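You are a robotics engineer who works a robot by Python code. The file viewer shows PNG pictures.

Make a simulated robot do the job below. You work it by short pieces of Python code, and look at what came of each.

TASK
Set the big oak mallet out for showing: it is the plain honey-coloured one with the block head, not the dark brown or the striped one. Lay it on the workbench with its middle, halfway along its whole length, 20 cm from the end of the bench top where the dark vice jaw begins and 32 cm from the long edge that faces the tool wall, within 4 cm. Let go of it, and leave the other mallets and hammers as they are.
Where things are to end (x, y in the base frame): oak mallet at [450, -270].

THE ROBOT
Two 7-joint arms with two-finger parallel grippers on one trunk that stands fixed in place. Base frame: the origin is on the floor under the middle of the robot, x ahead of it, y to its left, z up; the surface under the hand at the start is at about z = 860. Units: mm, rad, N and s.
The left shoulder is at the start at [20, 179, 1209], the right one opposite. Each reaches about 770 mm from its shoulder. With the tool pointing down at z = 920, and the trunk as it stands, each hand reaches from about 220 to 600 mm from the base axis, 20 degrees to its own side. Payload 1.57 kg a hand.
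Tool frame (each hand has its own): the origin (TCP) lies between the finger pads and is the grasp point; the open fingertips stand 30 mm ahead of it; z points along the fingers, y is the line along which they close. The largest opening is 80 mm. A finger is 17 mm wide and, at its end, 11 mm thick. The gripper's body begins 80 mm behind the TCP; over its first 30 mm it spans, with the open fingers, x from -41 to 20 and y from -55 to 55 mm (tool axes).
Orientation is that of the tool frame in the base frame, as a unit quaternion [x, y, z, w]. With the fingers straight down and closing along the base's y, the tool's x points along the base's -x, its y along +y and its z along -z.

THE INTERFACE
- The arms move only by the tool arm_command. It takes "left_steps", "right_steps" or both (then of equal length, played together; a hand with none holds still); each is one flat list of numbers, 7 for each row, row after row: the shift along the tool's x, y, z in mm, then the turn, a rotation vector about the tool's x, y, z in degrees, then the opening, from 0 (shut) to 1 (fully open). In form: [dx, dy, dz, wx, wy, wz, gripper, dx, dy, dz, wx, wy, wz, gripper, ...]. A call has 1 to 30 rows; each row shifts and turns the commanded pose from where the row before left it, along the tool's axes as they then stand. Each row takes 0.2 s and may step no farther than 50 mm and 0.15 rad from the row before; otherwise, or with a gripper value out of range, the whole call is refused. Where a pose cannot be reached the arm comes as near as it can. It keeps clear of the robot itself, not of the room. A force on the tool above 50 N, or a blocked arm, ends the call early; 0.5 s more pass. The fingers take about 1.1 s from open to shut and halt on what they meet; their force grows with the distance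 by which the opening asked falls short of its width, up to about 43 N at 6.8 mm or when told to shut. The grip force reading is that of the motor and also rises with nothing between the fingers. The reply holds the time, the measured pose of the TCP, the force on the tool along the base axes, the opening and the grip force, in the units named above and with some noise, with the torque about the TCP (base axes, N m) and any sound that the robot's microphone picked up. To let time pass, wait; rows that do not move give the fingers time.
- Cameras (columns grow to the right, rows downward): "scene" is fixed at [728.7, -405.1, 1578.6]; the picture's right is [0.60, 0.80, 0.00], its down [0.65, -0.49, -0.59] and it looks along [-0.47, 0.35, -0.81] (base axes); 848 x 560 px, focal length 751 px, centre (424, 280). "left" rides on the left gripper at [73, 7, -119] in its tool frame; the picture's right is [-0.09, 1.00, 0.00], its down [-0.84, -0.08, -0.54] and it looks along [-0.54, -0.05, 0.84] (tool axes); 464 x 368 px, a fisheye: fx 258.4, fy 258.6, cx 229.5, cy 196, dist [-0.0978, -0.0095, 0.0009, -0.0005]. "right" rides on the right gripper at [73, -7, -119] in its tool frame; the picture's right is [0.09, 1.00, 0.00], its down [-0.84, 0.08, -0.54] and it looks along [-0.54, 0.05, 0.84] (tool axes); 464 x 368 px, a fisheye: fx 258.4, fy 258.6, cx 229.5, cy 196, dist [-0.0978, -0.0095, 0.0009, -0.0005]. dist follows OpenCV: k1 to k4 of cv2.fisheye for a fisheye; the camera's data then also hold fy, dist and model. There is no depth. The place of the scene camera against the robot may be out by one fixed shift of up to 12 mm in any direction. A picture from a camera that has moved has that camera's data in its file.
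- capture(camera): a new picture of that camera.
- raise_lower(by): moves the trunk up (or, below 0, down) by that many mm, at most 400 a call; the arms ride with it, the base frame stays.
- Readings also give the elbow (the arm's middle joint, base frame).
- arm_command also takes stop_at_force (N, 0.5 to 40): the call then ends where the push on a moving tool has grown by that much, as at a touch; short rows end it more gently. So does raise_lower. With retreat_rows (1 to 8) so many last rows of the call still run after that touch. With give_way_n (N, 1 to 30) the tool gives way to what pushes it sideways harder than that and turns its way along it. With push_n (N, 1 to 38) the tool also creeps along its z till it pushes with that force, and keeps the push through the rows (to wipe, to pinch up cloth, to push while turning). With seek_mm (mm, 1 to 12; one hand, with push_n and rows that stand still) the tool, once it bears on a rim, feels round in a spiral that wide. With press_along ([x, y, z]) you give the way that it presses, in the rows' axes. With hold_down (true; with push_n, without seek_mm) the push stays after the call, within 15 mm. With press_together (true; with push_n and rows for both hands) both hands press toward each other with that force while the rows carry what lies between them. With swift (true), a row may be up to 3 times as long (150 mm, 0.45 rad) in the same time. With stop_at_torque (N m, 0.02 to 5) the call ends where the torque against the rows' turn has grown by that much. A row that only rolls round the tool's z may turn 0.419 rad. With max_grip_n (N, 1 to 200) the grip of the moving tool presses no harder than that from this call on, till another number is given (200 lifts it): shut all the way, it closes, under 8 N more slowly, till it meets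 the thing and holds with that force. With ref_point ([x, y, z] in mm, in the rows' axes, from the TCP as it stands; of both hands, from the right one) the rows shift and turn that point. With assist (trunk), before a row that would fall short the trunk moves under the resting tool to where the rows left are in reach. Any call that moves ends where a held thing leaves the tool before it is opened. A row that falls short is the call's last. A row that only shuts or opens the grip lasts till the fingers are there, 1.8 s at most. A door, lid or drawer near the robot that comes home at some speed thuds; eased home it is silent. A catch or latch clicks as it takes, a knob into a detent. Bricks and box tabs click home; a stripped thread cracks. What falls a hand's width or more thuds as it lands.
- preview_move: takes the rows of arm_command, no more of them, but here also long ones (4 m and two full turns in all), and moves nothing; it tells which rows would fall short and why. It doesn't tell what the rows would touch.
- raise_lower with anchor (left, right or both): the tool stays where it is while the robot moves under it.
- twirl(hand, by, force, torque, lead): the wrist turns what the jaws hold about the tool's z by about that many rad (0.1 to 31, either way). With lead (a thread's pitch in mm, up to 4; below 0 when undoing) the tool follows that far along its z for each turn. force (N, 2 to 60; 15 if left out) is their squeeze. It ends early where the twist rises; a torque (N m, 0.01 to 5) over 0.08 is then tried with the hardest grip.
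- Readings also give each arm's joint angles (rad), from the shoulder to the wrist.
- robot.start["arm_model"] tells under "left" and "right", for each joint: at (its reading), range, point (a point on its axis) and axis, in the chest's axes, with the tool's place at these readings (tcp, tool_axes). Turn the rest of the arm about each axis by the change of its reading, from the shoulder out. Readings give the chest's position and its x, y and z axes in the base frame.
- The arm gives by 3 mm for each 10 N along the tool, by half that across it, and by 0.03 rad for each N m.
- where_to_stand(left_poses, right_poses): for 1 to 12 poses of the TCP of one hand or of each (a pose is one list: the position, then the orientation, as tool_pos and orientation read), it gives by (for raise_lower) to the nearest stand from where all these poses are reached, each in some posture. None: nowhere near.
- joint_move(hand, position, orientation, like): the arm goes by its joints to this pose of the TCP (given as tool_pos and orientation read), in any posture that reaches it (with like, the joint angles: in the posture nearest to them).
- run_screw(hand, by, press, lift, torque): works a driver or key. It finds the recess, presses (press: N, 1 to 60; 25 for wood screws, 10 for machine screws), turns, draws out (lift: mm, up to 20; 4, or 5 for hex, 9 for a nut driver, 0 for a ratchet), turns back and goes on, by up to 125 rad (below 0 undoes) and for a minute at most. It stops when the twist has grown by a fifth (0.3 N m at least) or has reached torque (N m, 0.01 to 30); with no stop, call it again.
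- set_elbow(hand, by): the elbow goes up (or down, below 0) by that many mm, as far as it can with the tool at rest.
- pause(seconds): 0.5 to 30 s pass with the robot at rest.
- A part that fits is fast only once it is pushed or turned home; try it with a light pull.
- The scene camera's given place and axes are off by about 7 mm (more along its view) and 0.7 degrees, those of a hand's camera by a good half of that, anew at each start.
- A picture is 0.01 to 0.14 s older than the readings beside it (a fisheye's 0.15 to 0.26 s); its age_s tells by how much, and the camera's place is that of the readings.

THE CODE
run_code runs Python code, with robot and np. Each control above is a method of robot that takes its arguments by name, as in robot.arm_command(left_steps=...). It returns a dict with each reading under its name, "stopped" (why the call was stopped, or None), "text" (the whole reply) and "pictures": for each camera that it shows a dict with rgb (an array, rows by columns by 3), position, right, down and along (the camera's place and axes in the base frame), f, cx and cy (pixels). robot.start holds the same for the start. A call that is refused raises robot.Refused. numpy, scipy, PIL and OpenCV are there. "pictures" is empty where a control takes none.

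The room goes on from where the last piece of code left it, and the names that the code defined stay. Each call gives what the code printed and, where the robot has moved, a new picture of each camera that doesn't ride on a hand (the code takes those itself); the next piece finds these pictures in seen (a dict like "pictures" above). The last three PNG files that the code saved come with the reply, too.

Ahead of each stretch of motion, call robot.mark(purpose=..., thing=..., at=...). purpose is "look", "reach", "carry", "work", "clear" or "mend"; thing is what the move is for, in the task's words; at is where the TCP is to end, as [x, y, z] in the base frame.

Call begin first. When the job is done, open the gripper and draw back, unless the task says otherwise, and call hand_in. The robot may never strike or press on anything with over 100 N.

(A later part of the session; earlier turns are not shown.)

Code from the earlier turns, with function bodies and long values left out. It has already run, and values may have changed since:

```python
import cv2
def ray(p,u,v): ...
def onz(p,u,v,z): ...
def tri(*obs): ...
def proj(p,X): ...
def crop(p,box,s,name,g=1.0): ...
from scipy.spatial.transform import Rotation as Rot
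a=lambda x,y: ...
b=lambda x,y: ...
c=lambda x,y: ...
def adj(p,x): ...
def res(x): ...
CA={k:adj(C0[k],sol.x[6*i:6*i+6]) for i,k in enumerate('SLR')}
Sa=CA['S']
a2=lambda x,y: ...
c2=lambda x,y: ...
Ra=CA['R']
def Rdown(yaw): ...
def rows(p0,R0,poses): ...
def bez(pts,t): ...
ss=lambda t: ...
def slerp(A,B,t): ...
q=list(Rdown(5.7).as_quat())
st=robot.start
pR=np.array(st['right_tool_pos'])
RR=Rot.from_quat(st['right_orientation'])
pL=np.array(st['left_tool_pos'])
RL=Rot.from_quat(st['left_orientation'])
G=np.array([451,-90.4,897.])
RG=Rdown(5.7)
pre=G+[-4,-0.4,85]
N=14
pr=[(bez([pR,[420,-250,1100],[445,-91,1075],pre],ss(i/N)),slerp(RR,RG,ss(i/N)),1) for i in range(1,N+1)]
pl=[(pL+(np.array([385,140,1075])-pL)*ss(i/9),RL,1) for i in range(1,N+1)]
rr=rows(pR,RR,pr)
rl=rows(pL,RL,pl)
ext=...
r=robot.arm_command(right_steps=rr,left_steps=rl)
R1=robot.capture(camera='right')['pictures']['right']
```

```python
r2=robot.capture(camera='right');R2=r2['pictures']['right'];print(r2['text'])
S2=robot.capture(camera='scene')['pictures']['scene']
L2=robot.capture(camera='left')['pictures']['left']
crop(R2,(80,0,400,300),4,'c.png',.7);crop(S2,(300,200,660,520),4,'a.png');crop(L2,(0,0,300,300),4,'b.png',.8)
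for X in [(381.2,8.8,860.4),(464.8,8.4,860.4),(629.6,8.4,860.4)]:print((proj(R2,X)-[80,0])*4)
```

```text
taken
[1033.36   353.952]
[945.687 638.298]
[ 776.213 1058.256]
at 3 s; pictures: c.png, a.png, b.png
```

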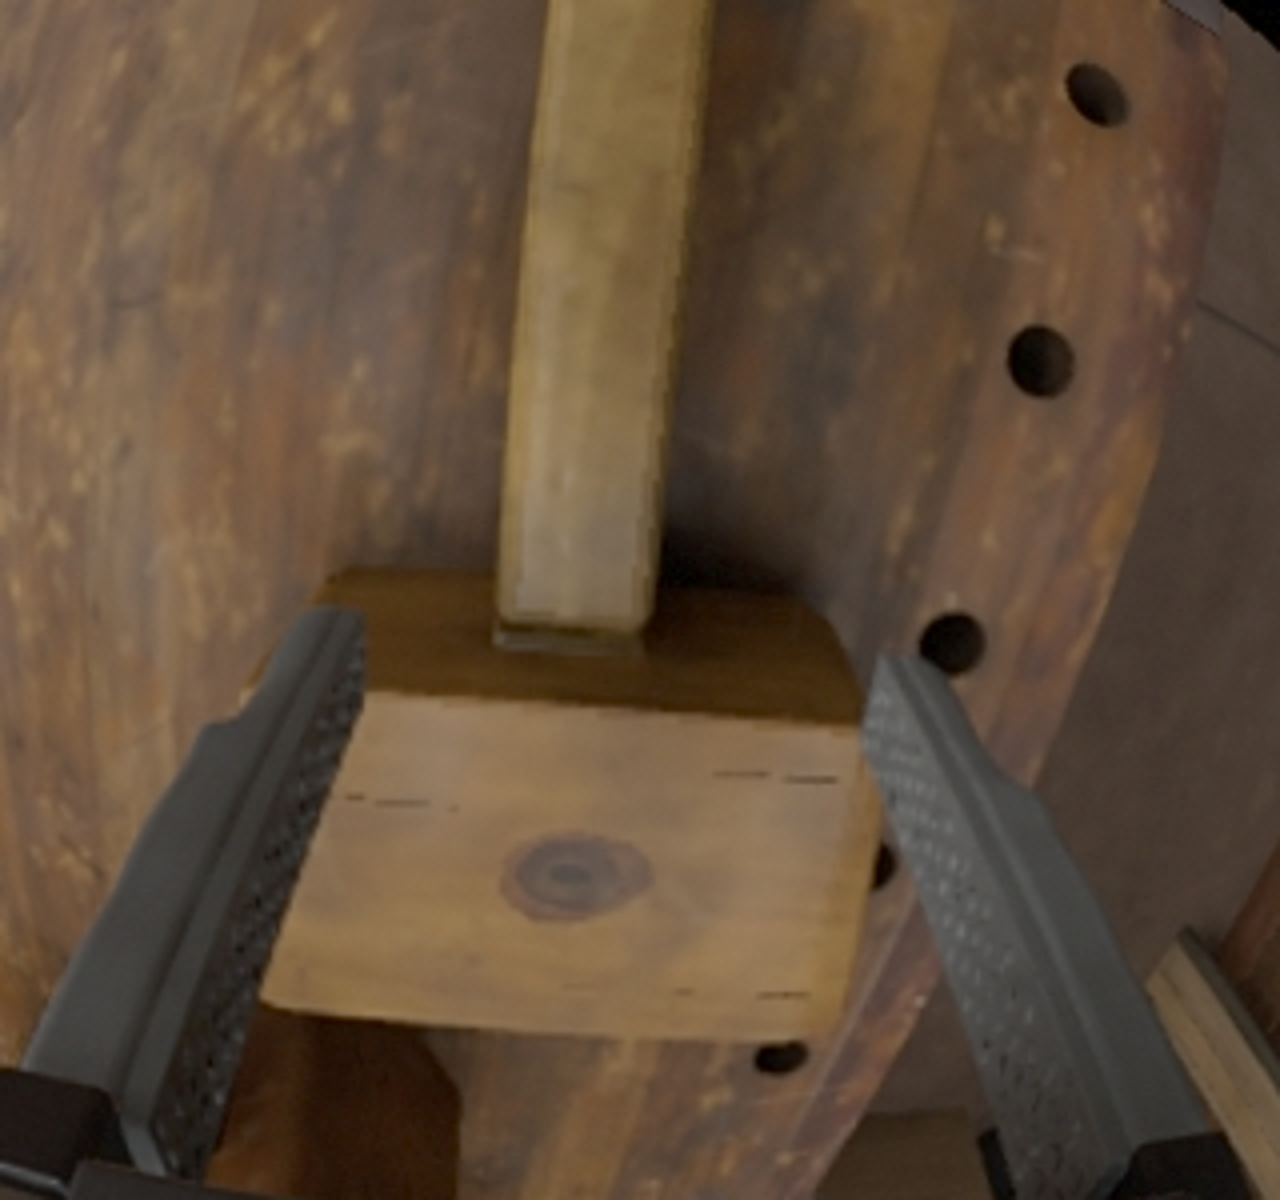

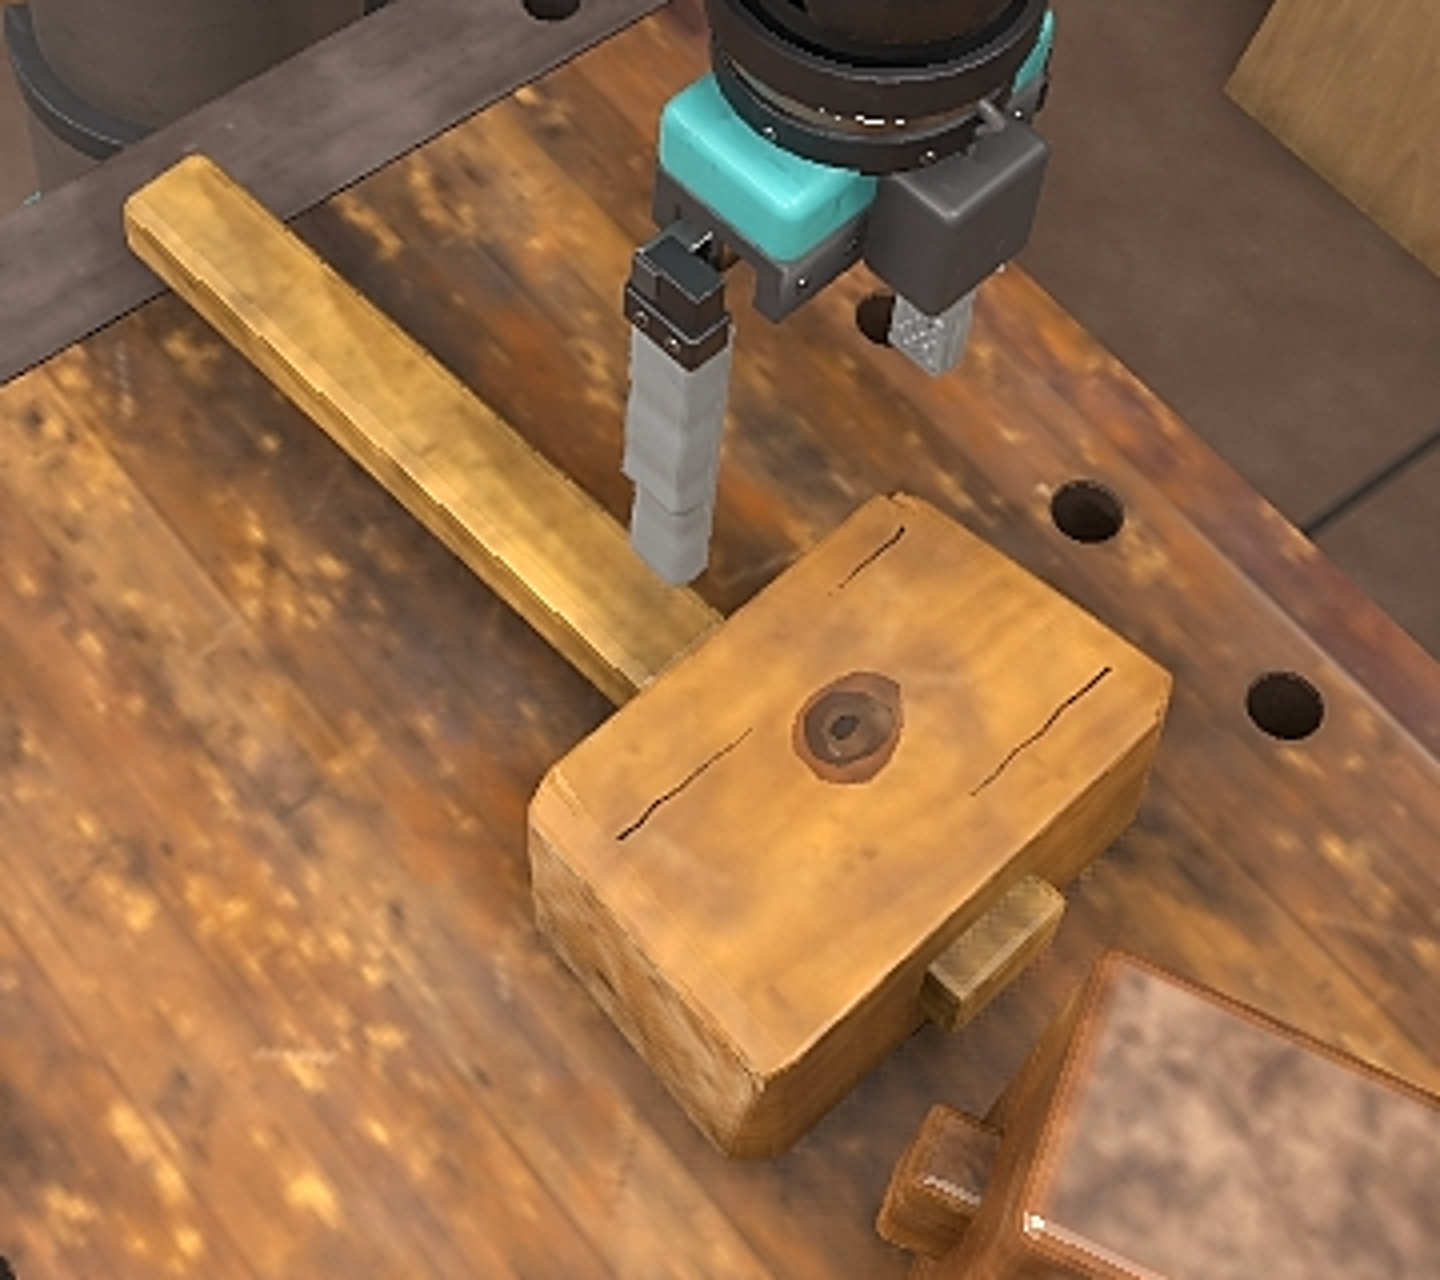

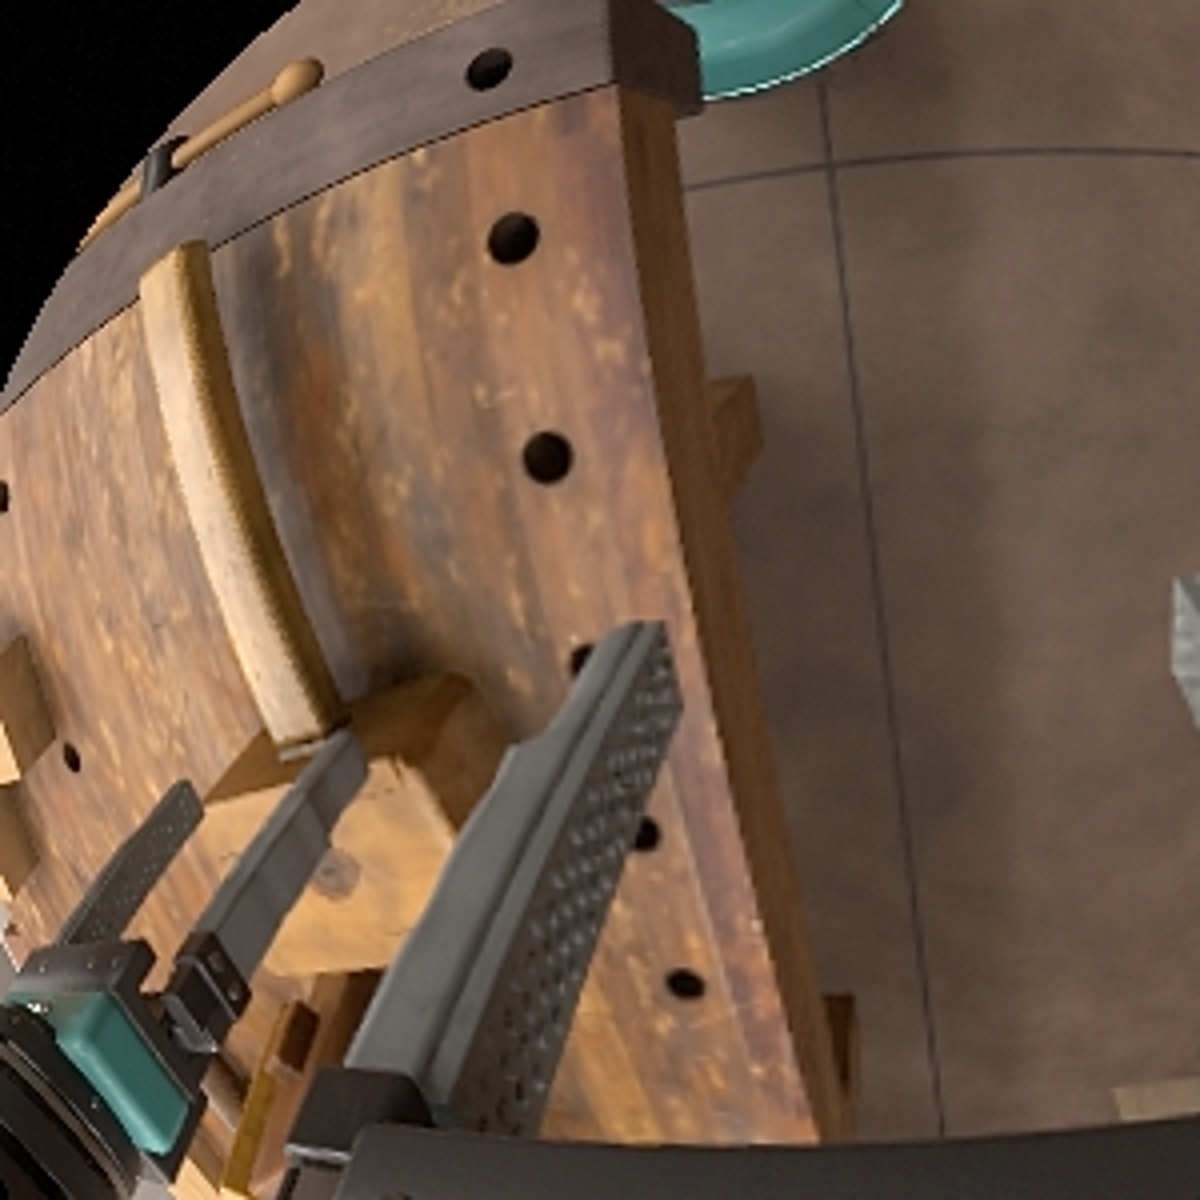

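```python
print('ages',R1['age_s'],R2['age_s'],L2['age_s'],S2['age_s'])
print('knot S',onz(Sa,300+843/4,200+727/4,929.4),'L',onz(L2,335/4,873/4,929.4),'R',onz(R2,80+570/4,874/4,929.4))
rp=robot.pause(seconds=0.5);print(rp['text'])
R3=robot.capture(camera='right')['pictures']['right']
S3=robot.capture(camera='scene')['pictures']['scene']
L3=robot.capture(camera='left')['pictures']['left']
crop(R3,(80,0,400,300),4,'c.png',.7);crop(S3,(300,200,660,520),4,'a.png');crop(L3,(0,0,300,300),4,'b.png',.8)
```

```text
ages 0.226 0.226 0.172 0.121
knot S [ 500.745 -120.665  929.4  ] L [501.483 -96.587 929.4  ] R [507.787 -85.07  929.4  ]
t: 3.7
left_tool_pos: [385.0, 137.2, 1074.0]
left_orientation: [-0.001, 1.0, 0.0, 0.0]
left_ft_force: [-0.4, -0.2, 0.3]
left_mean force: [0.17, 0.06, -0.03]
left_moment: [0.02, -0.02, 0.0]
left_opening: 80.0
left_finger_force: 0.1
left_joint angles: [1.634, 0.775, -1.391, 1.887, 1.684, -1.768, 1.127]
left_elbow: [248.6, 364.4, 1225.4]
right_tool_pos: [447.9, -91.8, 983.9]
right_orientation: [-0.048, 0.999, 0.001, -0.001]
right_ft_force: [0.1, 0.1, -0.4]
right_mean force: [0.23, 0.44, 0.18]
right_moment: [0.03, -0.01, -0.01]
right_opening: 79.9
right_finger_force: 0.0
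right_joint angles: [1.473, 0.543, -1.48, 1.566, -1.655, 1.611, -2.222]
right_elbow: [285.7, -303.2, 1187.6]
trunk travel left (down, up): [-262.0, 308.0]
chest position: [-1.3, -0.3, 1209.5]
chest axes: [[1.0, 0.0, 0.0], [0.0, 1.0, 0.0], [0.0, 0.0, 1.0]]
at 4 s; pictures: scene, c.png, a.png, b.png
```

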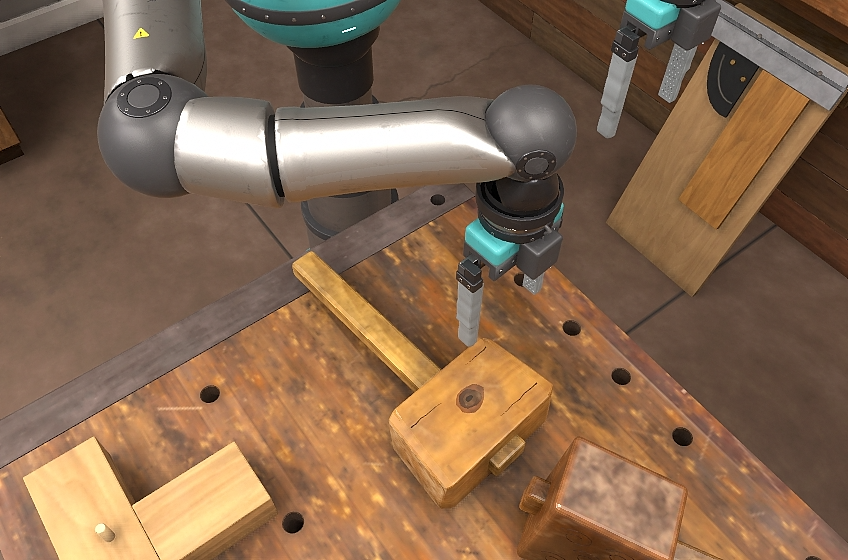

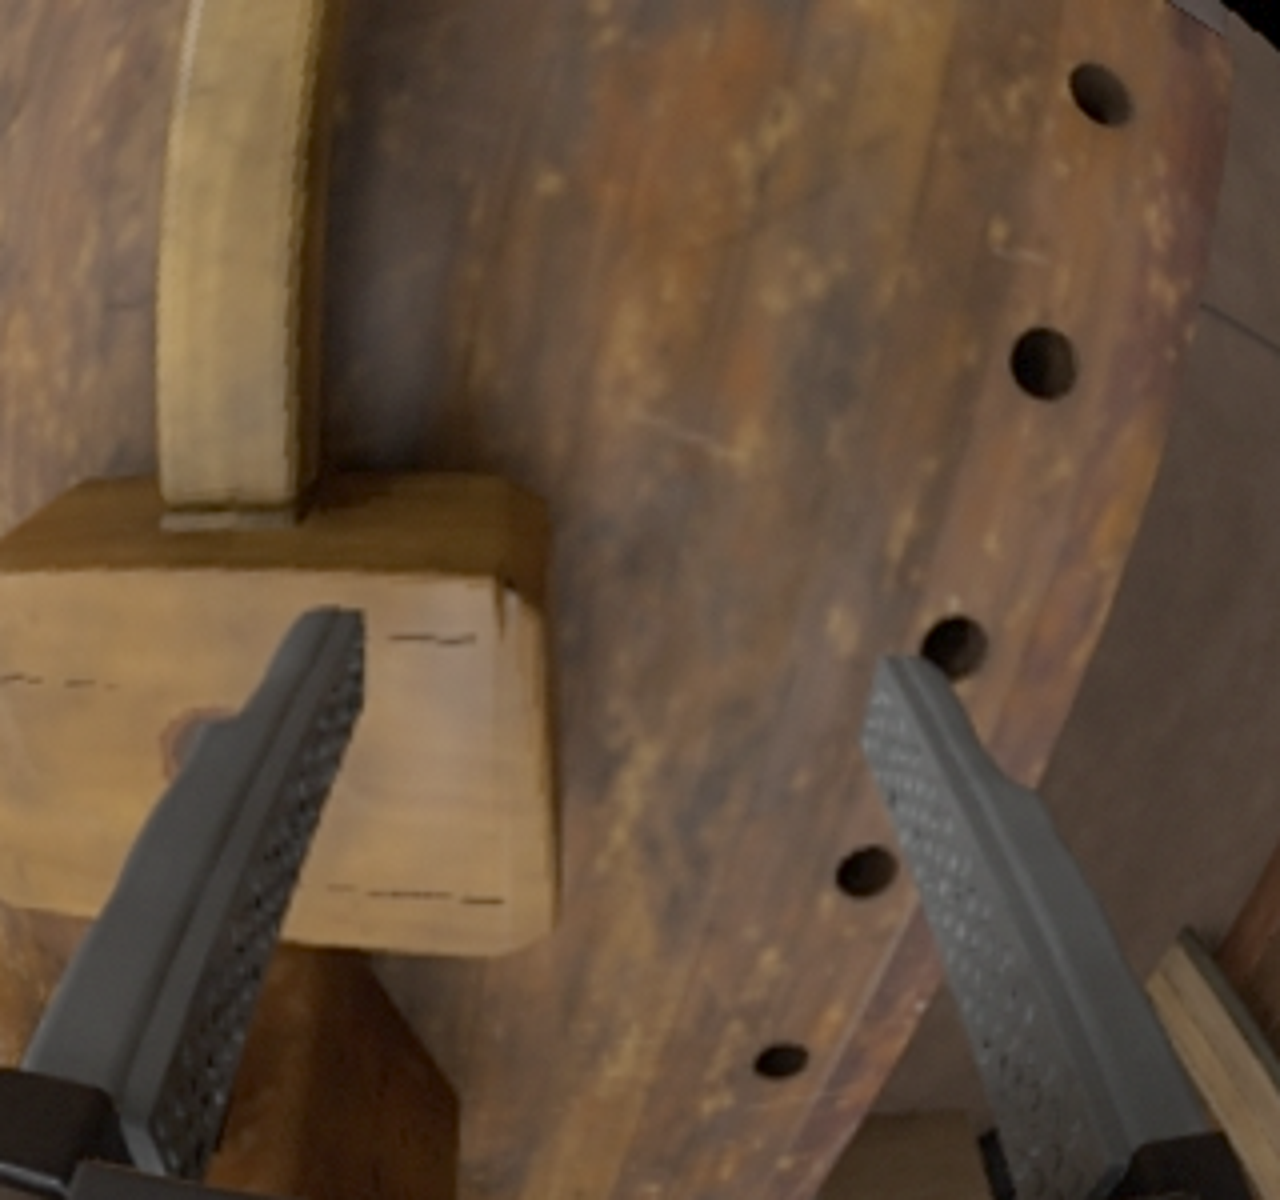

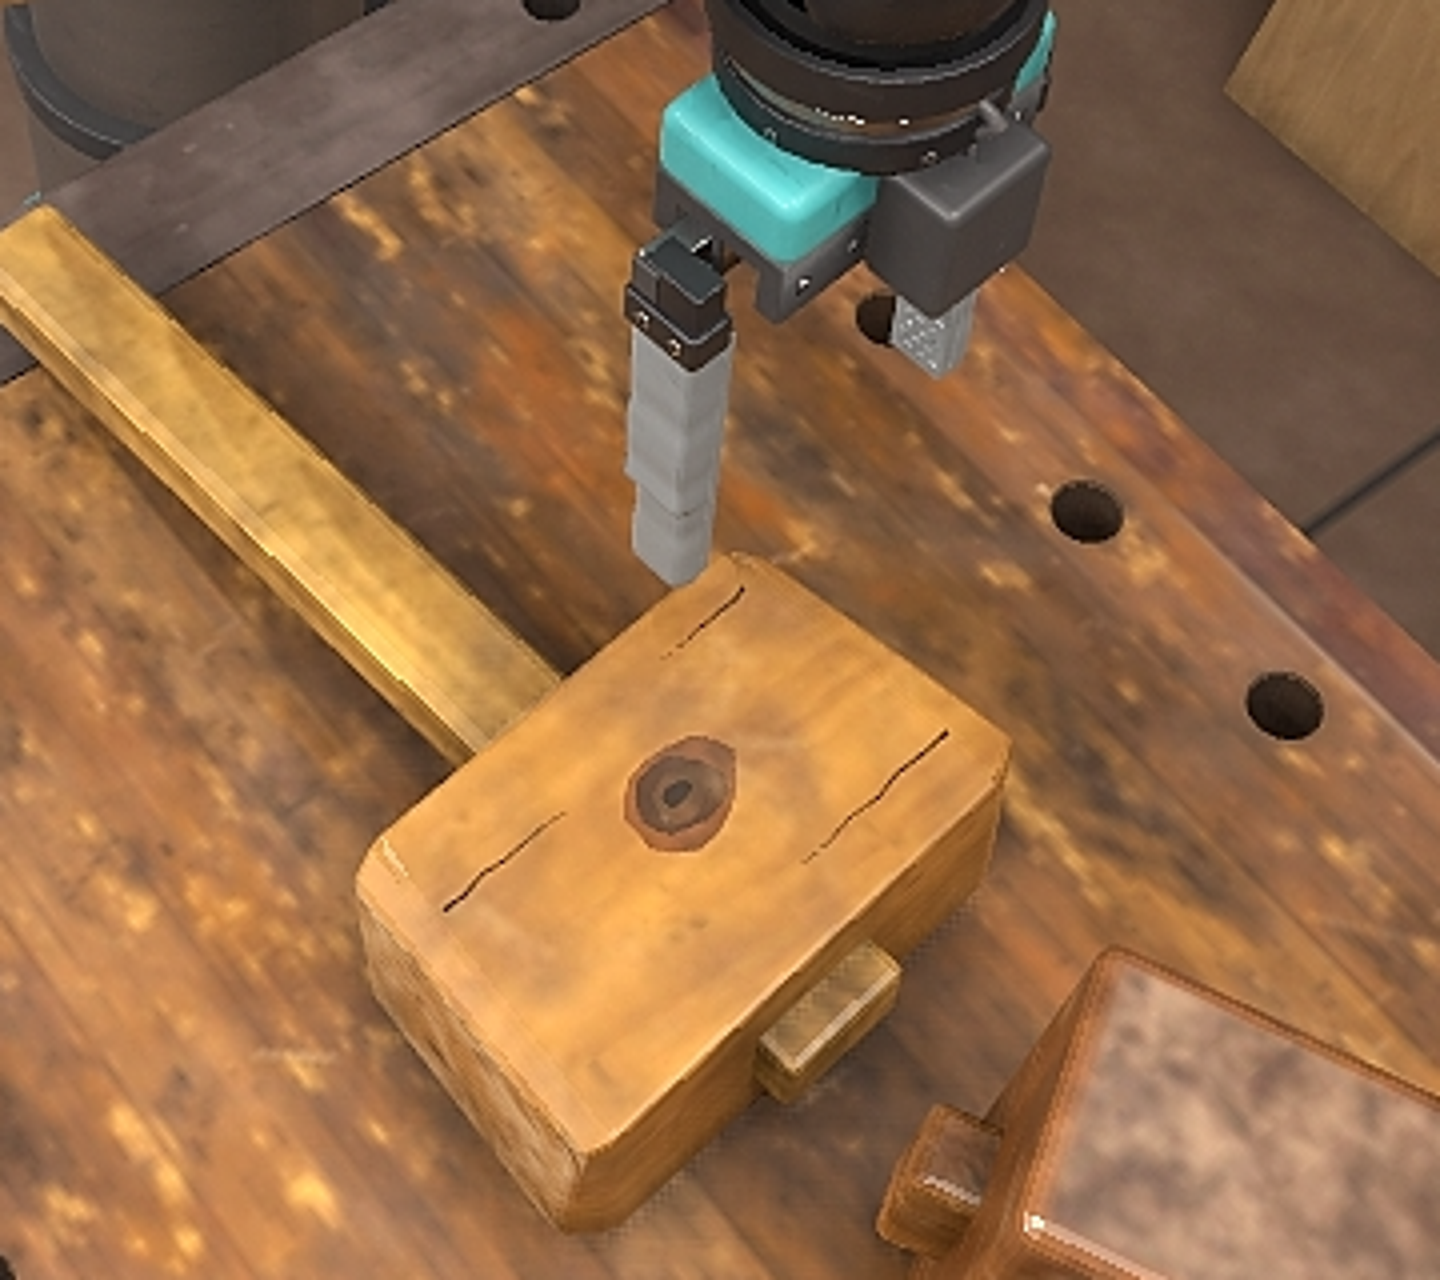

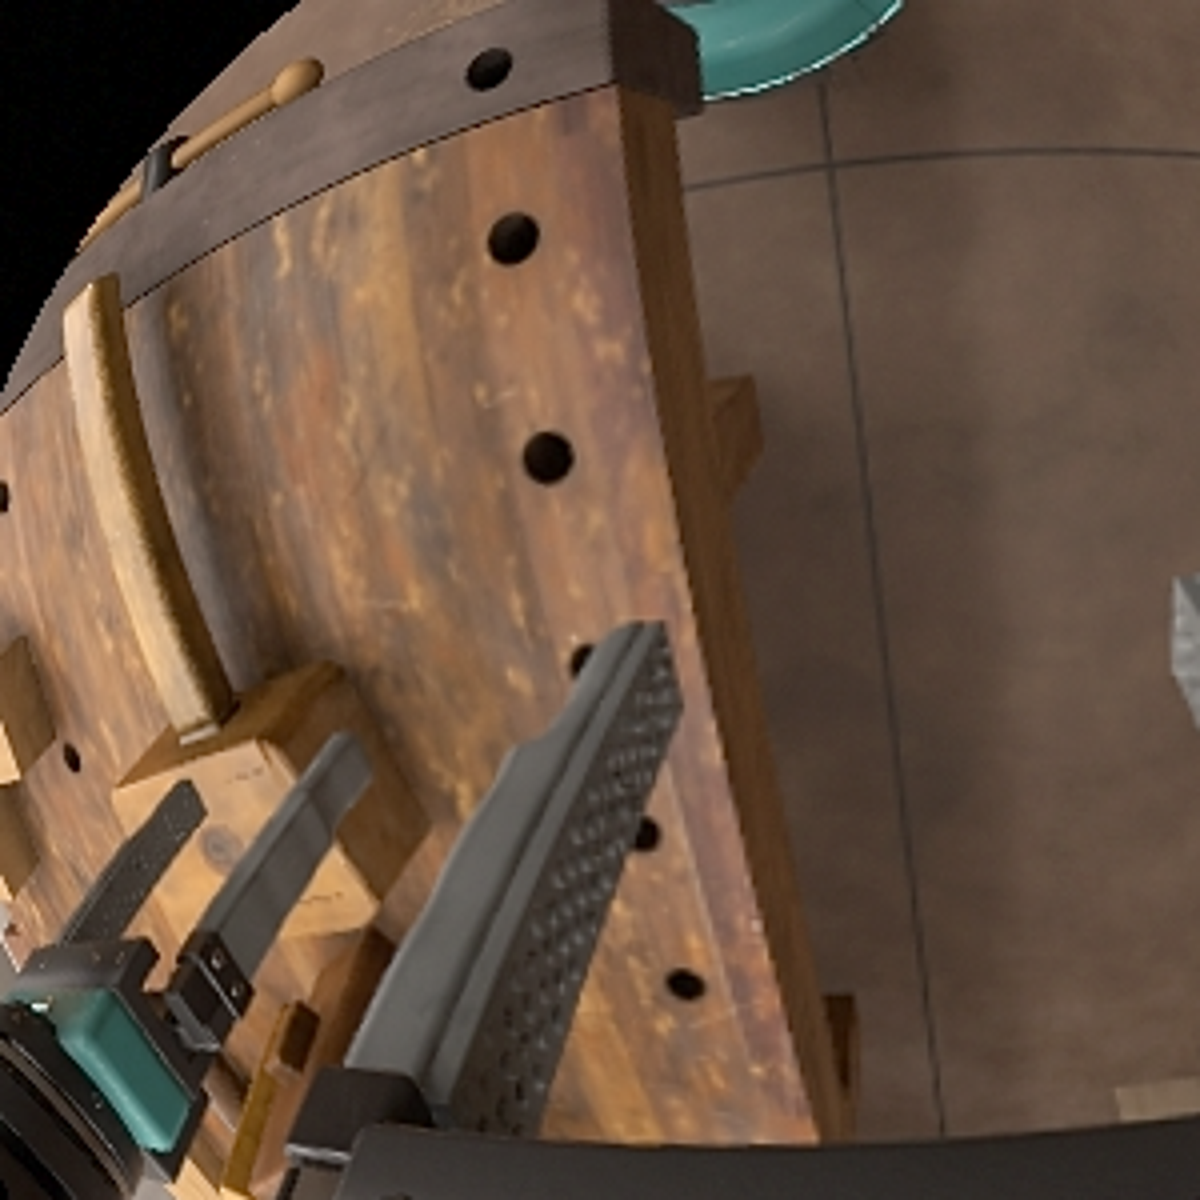

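```python
a3=lambda x,y:(300+x/4,200+y/4);c3=lambda x,y:(80+x/4,y/4);b3=lambda x,y:(x/4,y/4)
print('knot',onz(Sa,*a3(677,794),929.4),onz(L3,*b3(220,847),929.4))
print('crack1',onz(Sa,*a3(744,589),929.1),onz(R3,*c3(475,638),929.1))
print('crack2',onz(Sa,*a3(947,733),928.5),onz(R3,*c3(503,901),928.5))
print('neckL',onz(Sa,*a3(556,675),907.5),onz(R3,*c3(292,500),907.5))
print('neckR',onz(Sa,*a3(482,738),908),onz(R3,*c3(168,502),908))
print('endL',onz(Sa,*a3(46,205),904),'endR',onz(Sa,293.5,264.5,904))
for uv in [(158,400),(160,250),(183,50),(292,400),(300,250),(320,50)]:print(uv,onz(R3,*c3(*uv),905))
for uv in [(1100,95),(1043,364),(955,648),(866,871),(780,1060)]:print('hole',onz(R3,*c3(*uv),860.4))
print('tenon',onz(Sa,*a3(900,965),905),onz(Sa,*a3(795,1072),905))
for uv in [(375,840),(730,550),(1010,742),(582,1157)]:print('head',onz(Sa,*a3(*uv),927.4))
for uv in [(100,570),(230,568),(400,573)]:print('head top edge',onz(R3,*c3(*uv),929))
for uv in [(120,478),(400,473)]:print('head bottom edge',onz(R3,*c3(*uv),861))
print(np.abs(seen['scene']['rgb'].astype(int)-S3['rgb']).mean())
```

```text
knot [ 490.67  -164.222  929.4  ] [ 485.878 -158.631  929.4  ]
crack1 [ 456.293 -114.92   929.1  ] [ 457.519 -111.685  929.1  ]
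crack2 [ 516.78  -101.152  928.5  ] [518.755 -97.906 928.5  ]
neckL [ 438.177 -159.788  907.5  ] [ 442.735 -154.463  907.5  ]
neckR [ 441.536 -185.694  908.   ] [ 445.762 -182.65   908.   ]
endL [ 228.988 -181.854  904.   ] endR [ 233.046 -208.071  904.   ]
(158, 400) [ 423.886 -187.913  905.   ]
(160, 250) [ 390.233 -191.6    905.   ]
(183, 50) [ 341.86  -196.181  905.   ]
(292, 400) [ 421.948 -157.372  905.   ]
(300, 250) [ 389.862 -160.178  905.   ]
(320, 50) [ 344.11  -164.846  905.   ]
hole [296.806  12.903 860.4  ]
hole [382.892  12.399 860.4  ]
hole [466.984  12.304 860.4  ]
hole [543.928  11.254 860.4  ]
hole [630.525  10.382 860.4  ]
tenon [ 548.946 -141.192  905.   ] [ 554.371 -178.609  905.   ]
head [ 456.454 -228.457  927.4  ]
head [ 444.622 -109.685  927.4  ]
head [527.404 -90.059 927.4  ]
head [ 546.941 -236.617  927.4  ]
head top edge [ 453.792 -189.422  929.   ]
head top edge [ 450.3   -160.398  929.   ]
head top edge [ 446.839 -127.157  929.   ]
head bottom edge [ 456.996 -216.734  861.   ]
head bottom edge [ 448.179 -139.302  861.   ]
0.9147974225067386
at 4 s; pictures: none, as the robot has not moved
```

```python
G=np.array([432.5,-172.5,896.5]);RG=Rdown(5.8)
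p0=pre;R0=pr[-1][1]
N=11
ps=[(bez([p0,[432,-150,988],[428,-174,1000],[431,-172.7,960],G],ss(i/N)),slerp(R0,RG,ss(i/N)),1-0.2*ss(i/N)) for i in range(1,N+1)]
for q in ps:print(q[0].round(1))
robot.mark(purpose="reach",thing="oak mallet",at=[float(v) for v in G])
r=robot.arm_command(right_steps=rows(p0,R0,ps))
def show(r):print({k:v for k,v in r.items() if k.startswith('right') or k in('stopped','t') or 'sound' in k})
show(r)
R4=robot.capture(camera='right')['pictures']['right'];crop(R4,(60,0,420,320),3,'c.png',.7)
L4=robot.capture(camera='left')['pictures']['left'];crop(L4,(0,50,150,280),5,'b.png',.8)
```

```text
[445.6 -96.2 982.6]
[ 442.3 -109.9  984.2]
[ 438.1 -127.3  986.3]
[ 434.5 -144.1  986.9]
[ 432.  -157.5  983.4]
[ 430.8 -166.1  973.7]
[ 430.8 -170.6  957.7]
[ 431.3 -172.2  937.6]
[ 431.9 -172.6  917.5]
[ 432.4 -172.5  902.3]
[ 432.5 -172.5  896.5]
{'stopped': None, 't': 6.2, 'right_tool_pos': [433.8, -172.6, 897.9], 'right_orientation': [-0.049, 0.999, 0.002, 0.001], 'right_ft_force': [0.2, -0.1, 0.0], 'right_moment': [0.0, 0.02, 0.0], 'right_opening': 65.2, 'right_finger_force': 0.1, 'right_joint angles': [1.302, 0.763, -1.531, 1.632, -1.773, 1.433, -2.36], 'right_elbow': [241.4, -362.7, 1147.6], "right joints allow a turn about the tool's z of": [5.411, -0.524]}
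at 6 s; pictures: scene, c.png, b.png
```

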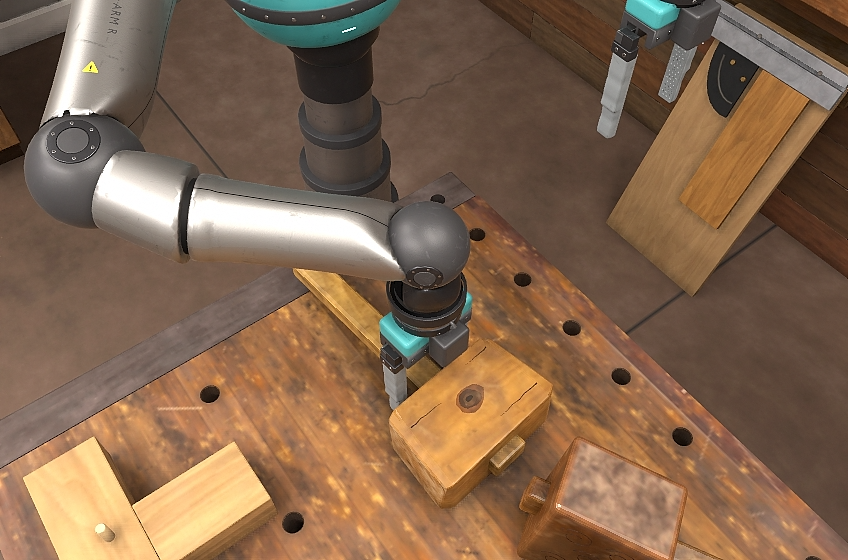

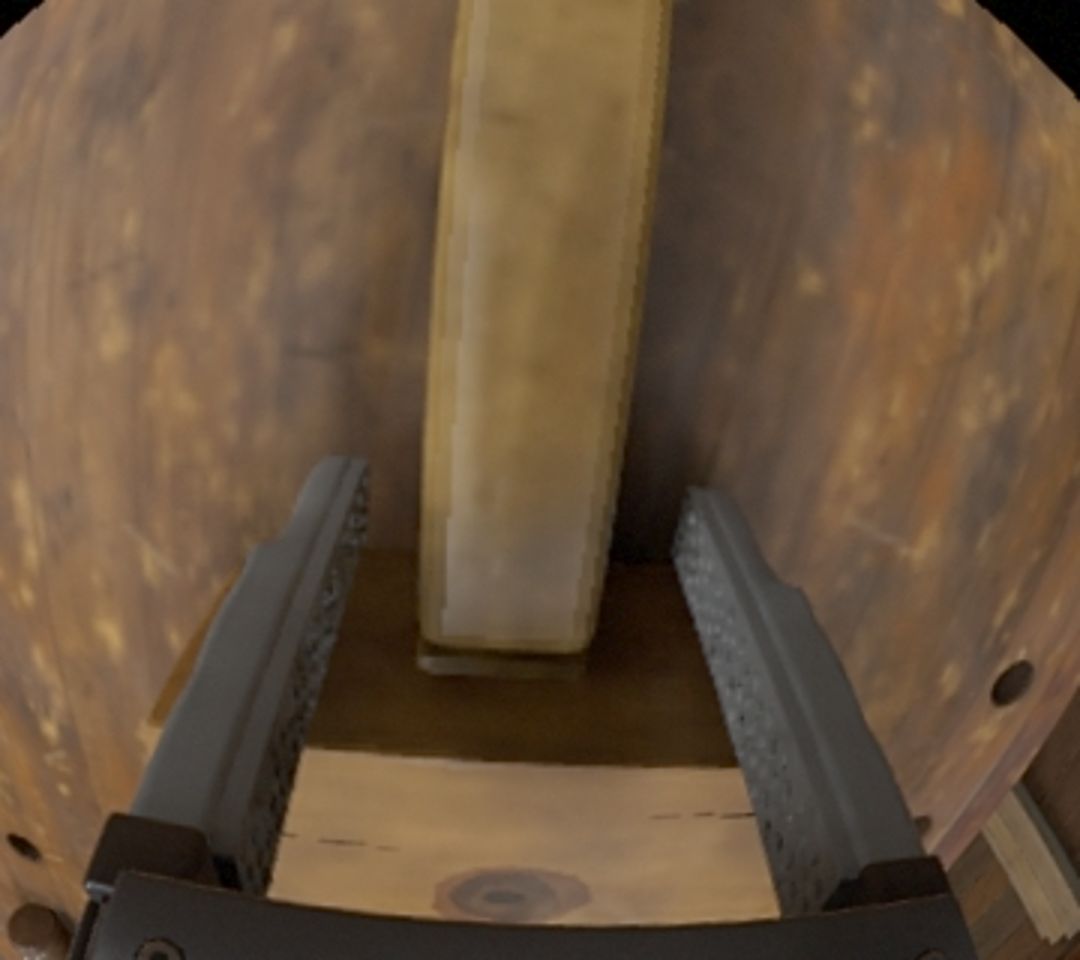

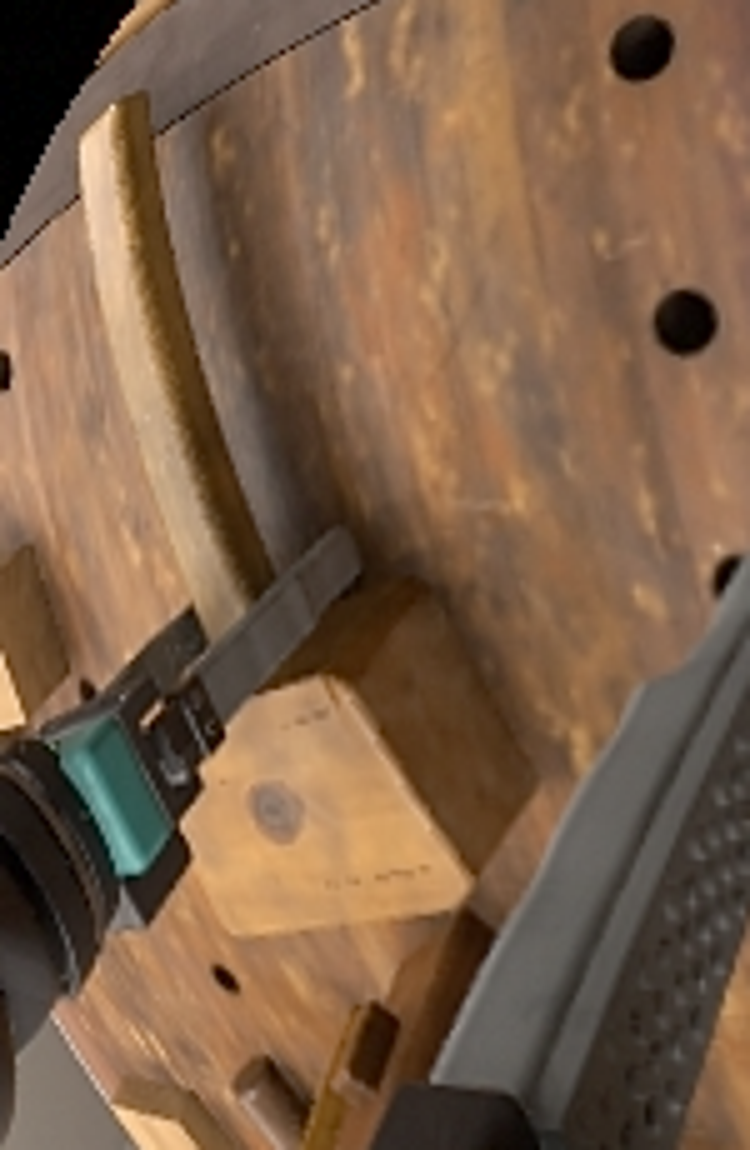

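```python
r=robot.arm_command(right_steps=[0,0,0,0,0,0,0]);show(r)
gp=np.array(r['right_tool_pos'])
yawT=-16;RT=Rdown(yawT)
M=np.array([448,-270.]);T=np.r_[M+40.5*np.array([np.cos(np.radians(yawT)),np.sin(np.radians(yawT))]),896.5];print(T)
if 22<r['right_opening']<40 and r['stopped'] is None:
    robot.mark(purpose="carry",thing="oak mallet",at=[float(v) for v in T])
    U=G+[0,-4,42]
    ps=[(bez([G,G+[0,0,25],U],ss(i/6)),RG,0) for i in range(1,7)]
    r=robot.arm_command(right_steps=rows(G,RG,ps));show(r)
R5=robot.capture(camera='right')['pictures']['right'];crop(R5,(60,0,420,320),3,'c.png',.7)
L5=robot.capture(camera='left')['pictures']['left'];crop(L5,(0,50,150,280),5,'b.png',.8)
```

```text
{'stopped': None, 't': 7.2, 'right_tool_pos': [433.9, -172.5, 897.7], 'right_orientation': [-0.048, 0.999, 0.002, 0.001], 'right_ft_force': [0.5, -3.5, -0.2], 'right_mean force': [-0.15, -1.02, 0.35], 'right_moment': [0.09, -0.03, 0.05], 'right_opening': 32.7, 'right_finger_force': 43.2, 'right_joint angles': [1.302, 0.763, -1.531, 1.632, -1.775, 1.435, -2.358], 'right_elbow': [241.4, -362.7, 1147.6], "right joints allow a turn about the tool's z of": [5.411, -0.524]}
[ 486.931 -281.163  896.5  ]
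{'stopped': None, 't': 8.7, 'right_tool_pos': [434.0, -176.7, 939.8], 'right_orientation': [-0.047, 0.999, -0.002, -0.002], 'right_ft_force': [-0.3, -0.8, -8.7], 'right_moment': [-0.07, 0.37, 0.0], 'right_opening': 32.7, 'right_finger_force': 43.2, 'right_joint angles': [1.374, 0.785, -1.494, 1.672, -1.716, 1.525, -2.353], 'right_elbow': [242.1, -368.4, 1169.1], "right joints allow a turn about the tool's z of": [5.411, -0.524]}
at 9 s; pictures: scene, c.png, b.png
```

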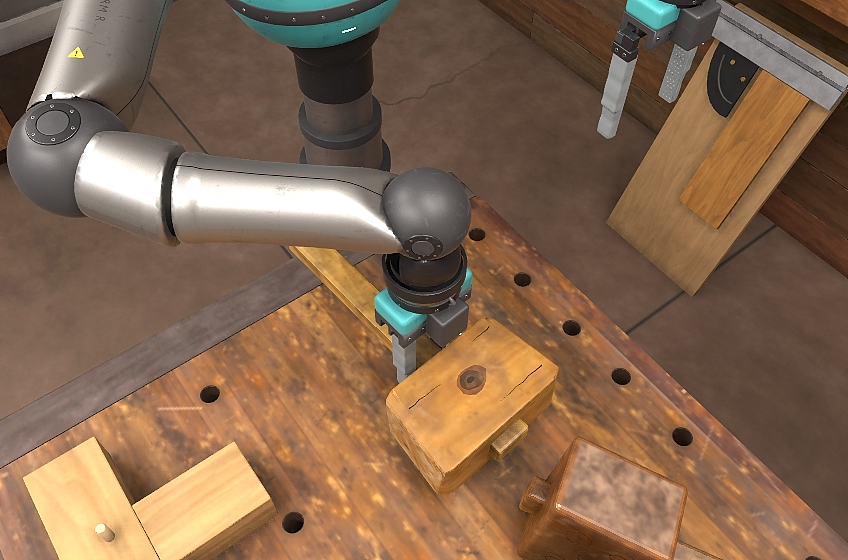

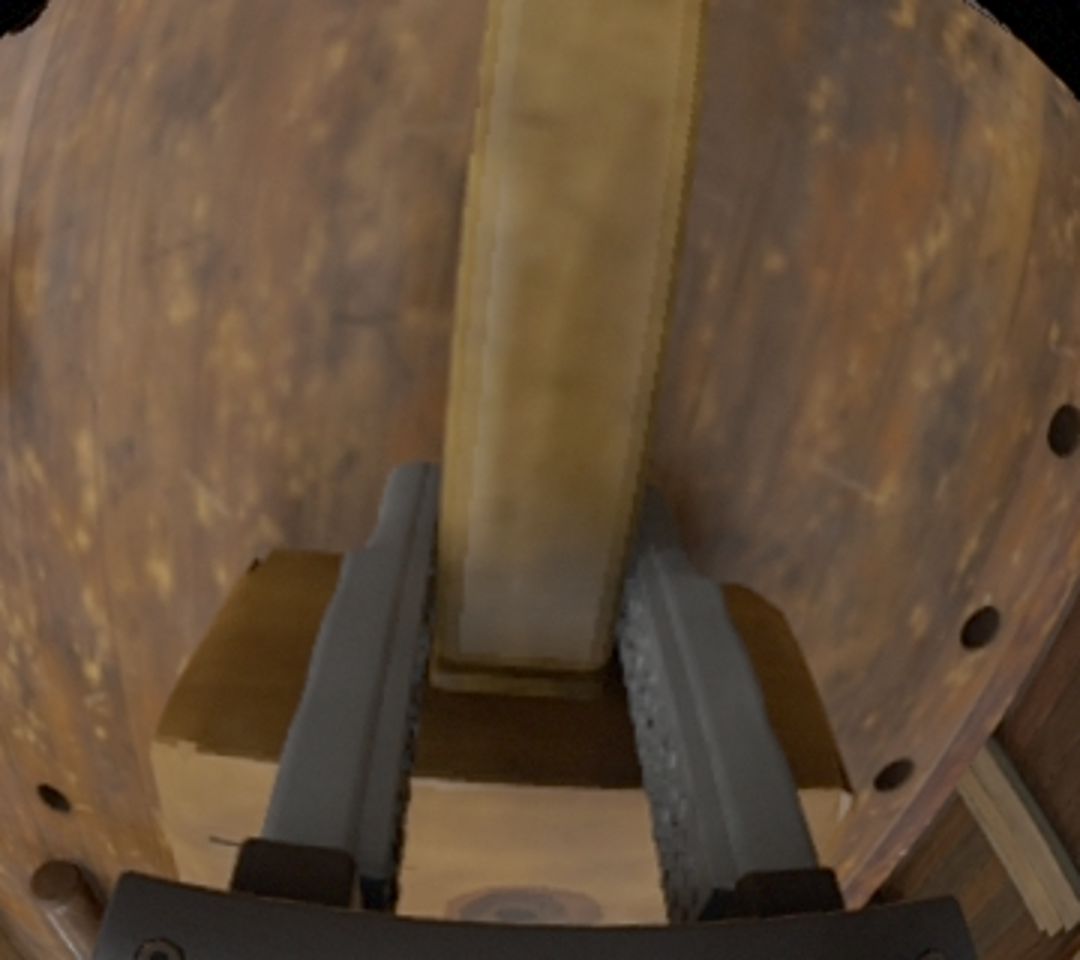

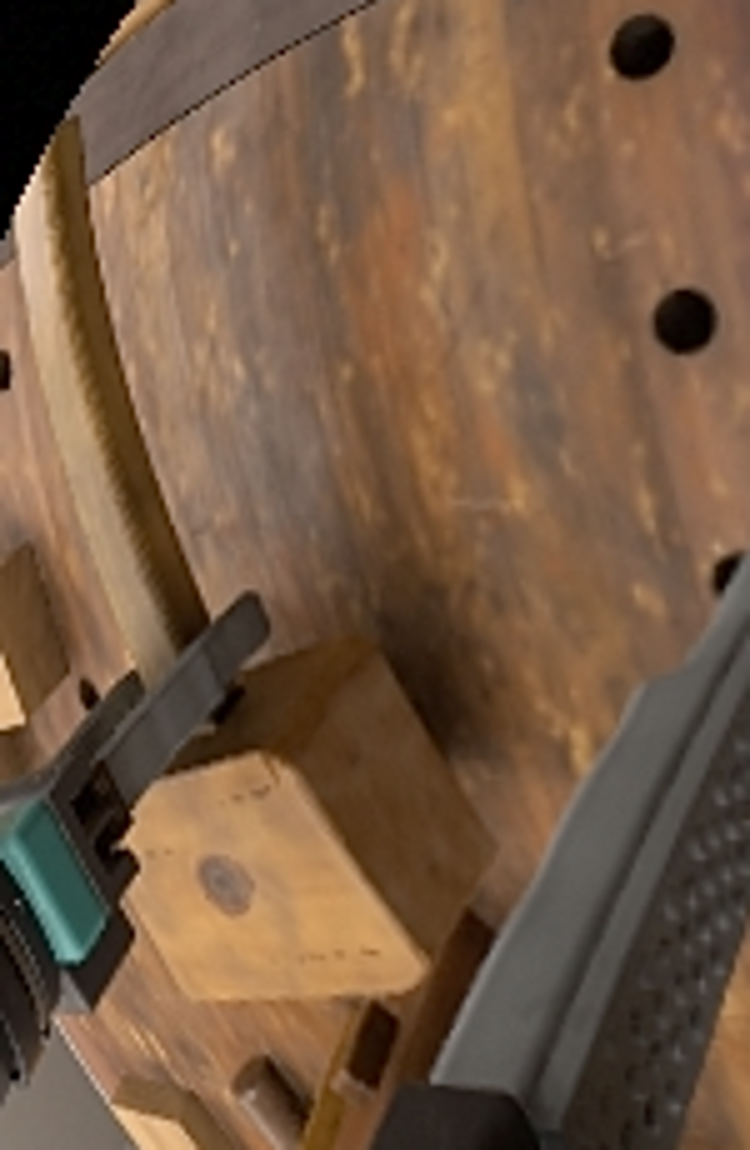

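```python
N=12
A=T+[0,0,16]
ps=[(bez([U,[434,-245,948],[462,-281,950],[T[0],T[1],940],A],ss(i/N)),slerp(RG,RT,ss(i/(N-3))),0) for i in range(1,N+1)]
poly=np.array([(16,-63),(108,-76),(108,-20),(124,-20),(124,20),(108,20),(108,76),(16,63),(16,17),(-202,17),(-202,-17),(16,-17)],np.float32)
ob=[(589,-172),(596,-191),(618,-205),(590,-135),(648,-250),(451,-363),(382,-363)]
cl=[]
for q,Rq,_ in ps:
    ax=-Rq.apply([1,0,0])[:2];ay=Rq.apply([0,1,0])[:2]
    cl.append(min(-cv2.pointPolygonTest(poly,(float((np.array(o)-q[:2])@ax),float((np.array(o)-q[:2])@ay)),True) for o in ob))
print(np.round(cl))
assert min(cl)>25
r=robot.arm_command(right_steps=rows(U,RG,ps));show(r)
if r['stopped'] is None:
    r=robot.arm_command(right_steps=[0,0,4,0,0,0,0]*3+[0,0,2,0,0,0,0]*2,stop_at_force=10);show(r)
R6=robot.capture(camera='right')['pictures']['right'];crop(R6,(60,0,420,320),3,'c.png',.7)
```

```text
[33. 32. 35. 34. 28. 24. 32. 33. 34. 34. 33. 33.]
Traceback (most recent call last):
  File "code13", line 12, in <module>
    assert min(cl)>25
           ^^^^^^^^^^
AssertionError
at 9 s; pictures: none, as the robot has not moved
```

```python
def clear(ps):
    cl=[]
    for q,Rq,_ in ps:
        ax=-Rq.apply([1,0,0])[:2];ay=Rq.apply([0,1,0])[:2]
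        cl.append(min(-cv2.pointPolygonTest(poly,(float((np.array(o)-q[:2])@ax),float((np.array(o)-q[:2])@ay)),True) for o in ob))
    return cl
mk=lambda x1,y1,x2,y2,k,N:[(bez([U,[x1,y1,948],[x2,y2,950],[T[0],T[1],940],A],ss(i/N)),slerp(RG,RT,ss(i/N/k)),0) for i in range(1,N+1)]
import itertools
best=max(itertools.product([434,445],[-225,-245],[455,465,475],[-265,-281],[.6,.75,.9]),key=lambda a:min(clear(mk(*a,30))))
ps=mk(*best,12);cl=clear(ps);print(best,np.round(cl))
assert min(cl)>25
r=robot.arm_command(right_steps=rows(U,RG,ps));show(r)
if r['stopped'] is None:
    r=robot.arm_command(right_steps=[0,0,4,0,0,0,0]*3+[0,0,2,0,0,0,0]*2,stop_at_force=10);show(r)
R6=robot.capture(camera='right')['pictures']['right'];crop(R6,(60,0,420,320),3,'c.png',.7)
```

```text
(434, -245, 455, -281, 0.6) [33. 32. 36. 31. 28. 31. 28. 31. 34. 34. 33. 33.]
{'stopped': None, 't': 11.4, 'right_tool_pos': [487.3, -281.4, 913.7], 'right_orientation': [0.139, 0.99, 0.001, -0.002], 'right_ft_force': [0.1, -0.3, -9.0], 'right_moment': [0.1, 0.37, 0.01], 'right_opening': 32.7, 'right_finger_force': 43.0, 'right_joint angles': [1.328, 0.813, -1.464, 1.26, -1.705, 1.452, -2.416], 'right_elbow': [234.5, -371.1, 1158.7], "right joints allow a turn about the tool's z of": [5.411, -0.524]}
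{'stopped': None, 't': 12.9, 'right_tool_pos': [487.4, -281.2, 898.6], 'right_orientation': [0.139, 0.99, 0.0, 0.006], 'right_ft_force': [-0.1, 0.1, -6.9], 'right_moment': [-0.04, 0.22, 0.0], 'right_opening': 32.7, 'right_finger_force': 42.7, 'right_joint angles': [1.3, 0.81, -1.471, 1.258, -1.726, 1.41, -2.412], 'right_elbow': [235.9, -369.9, 1149.0], "right joints allow a turn about the tool's z of": [5.411, -0.524]}
at 13 s; pictures: scene, c.png
```

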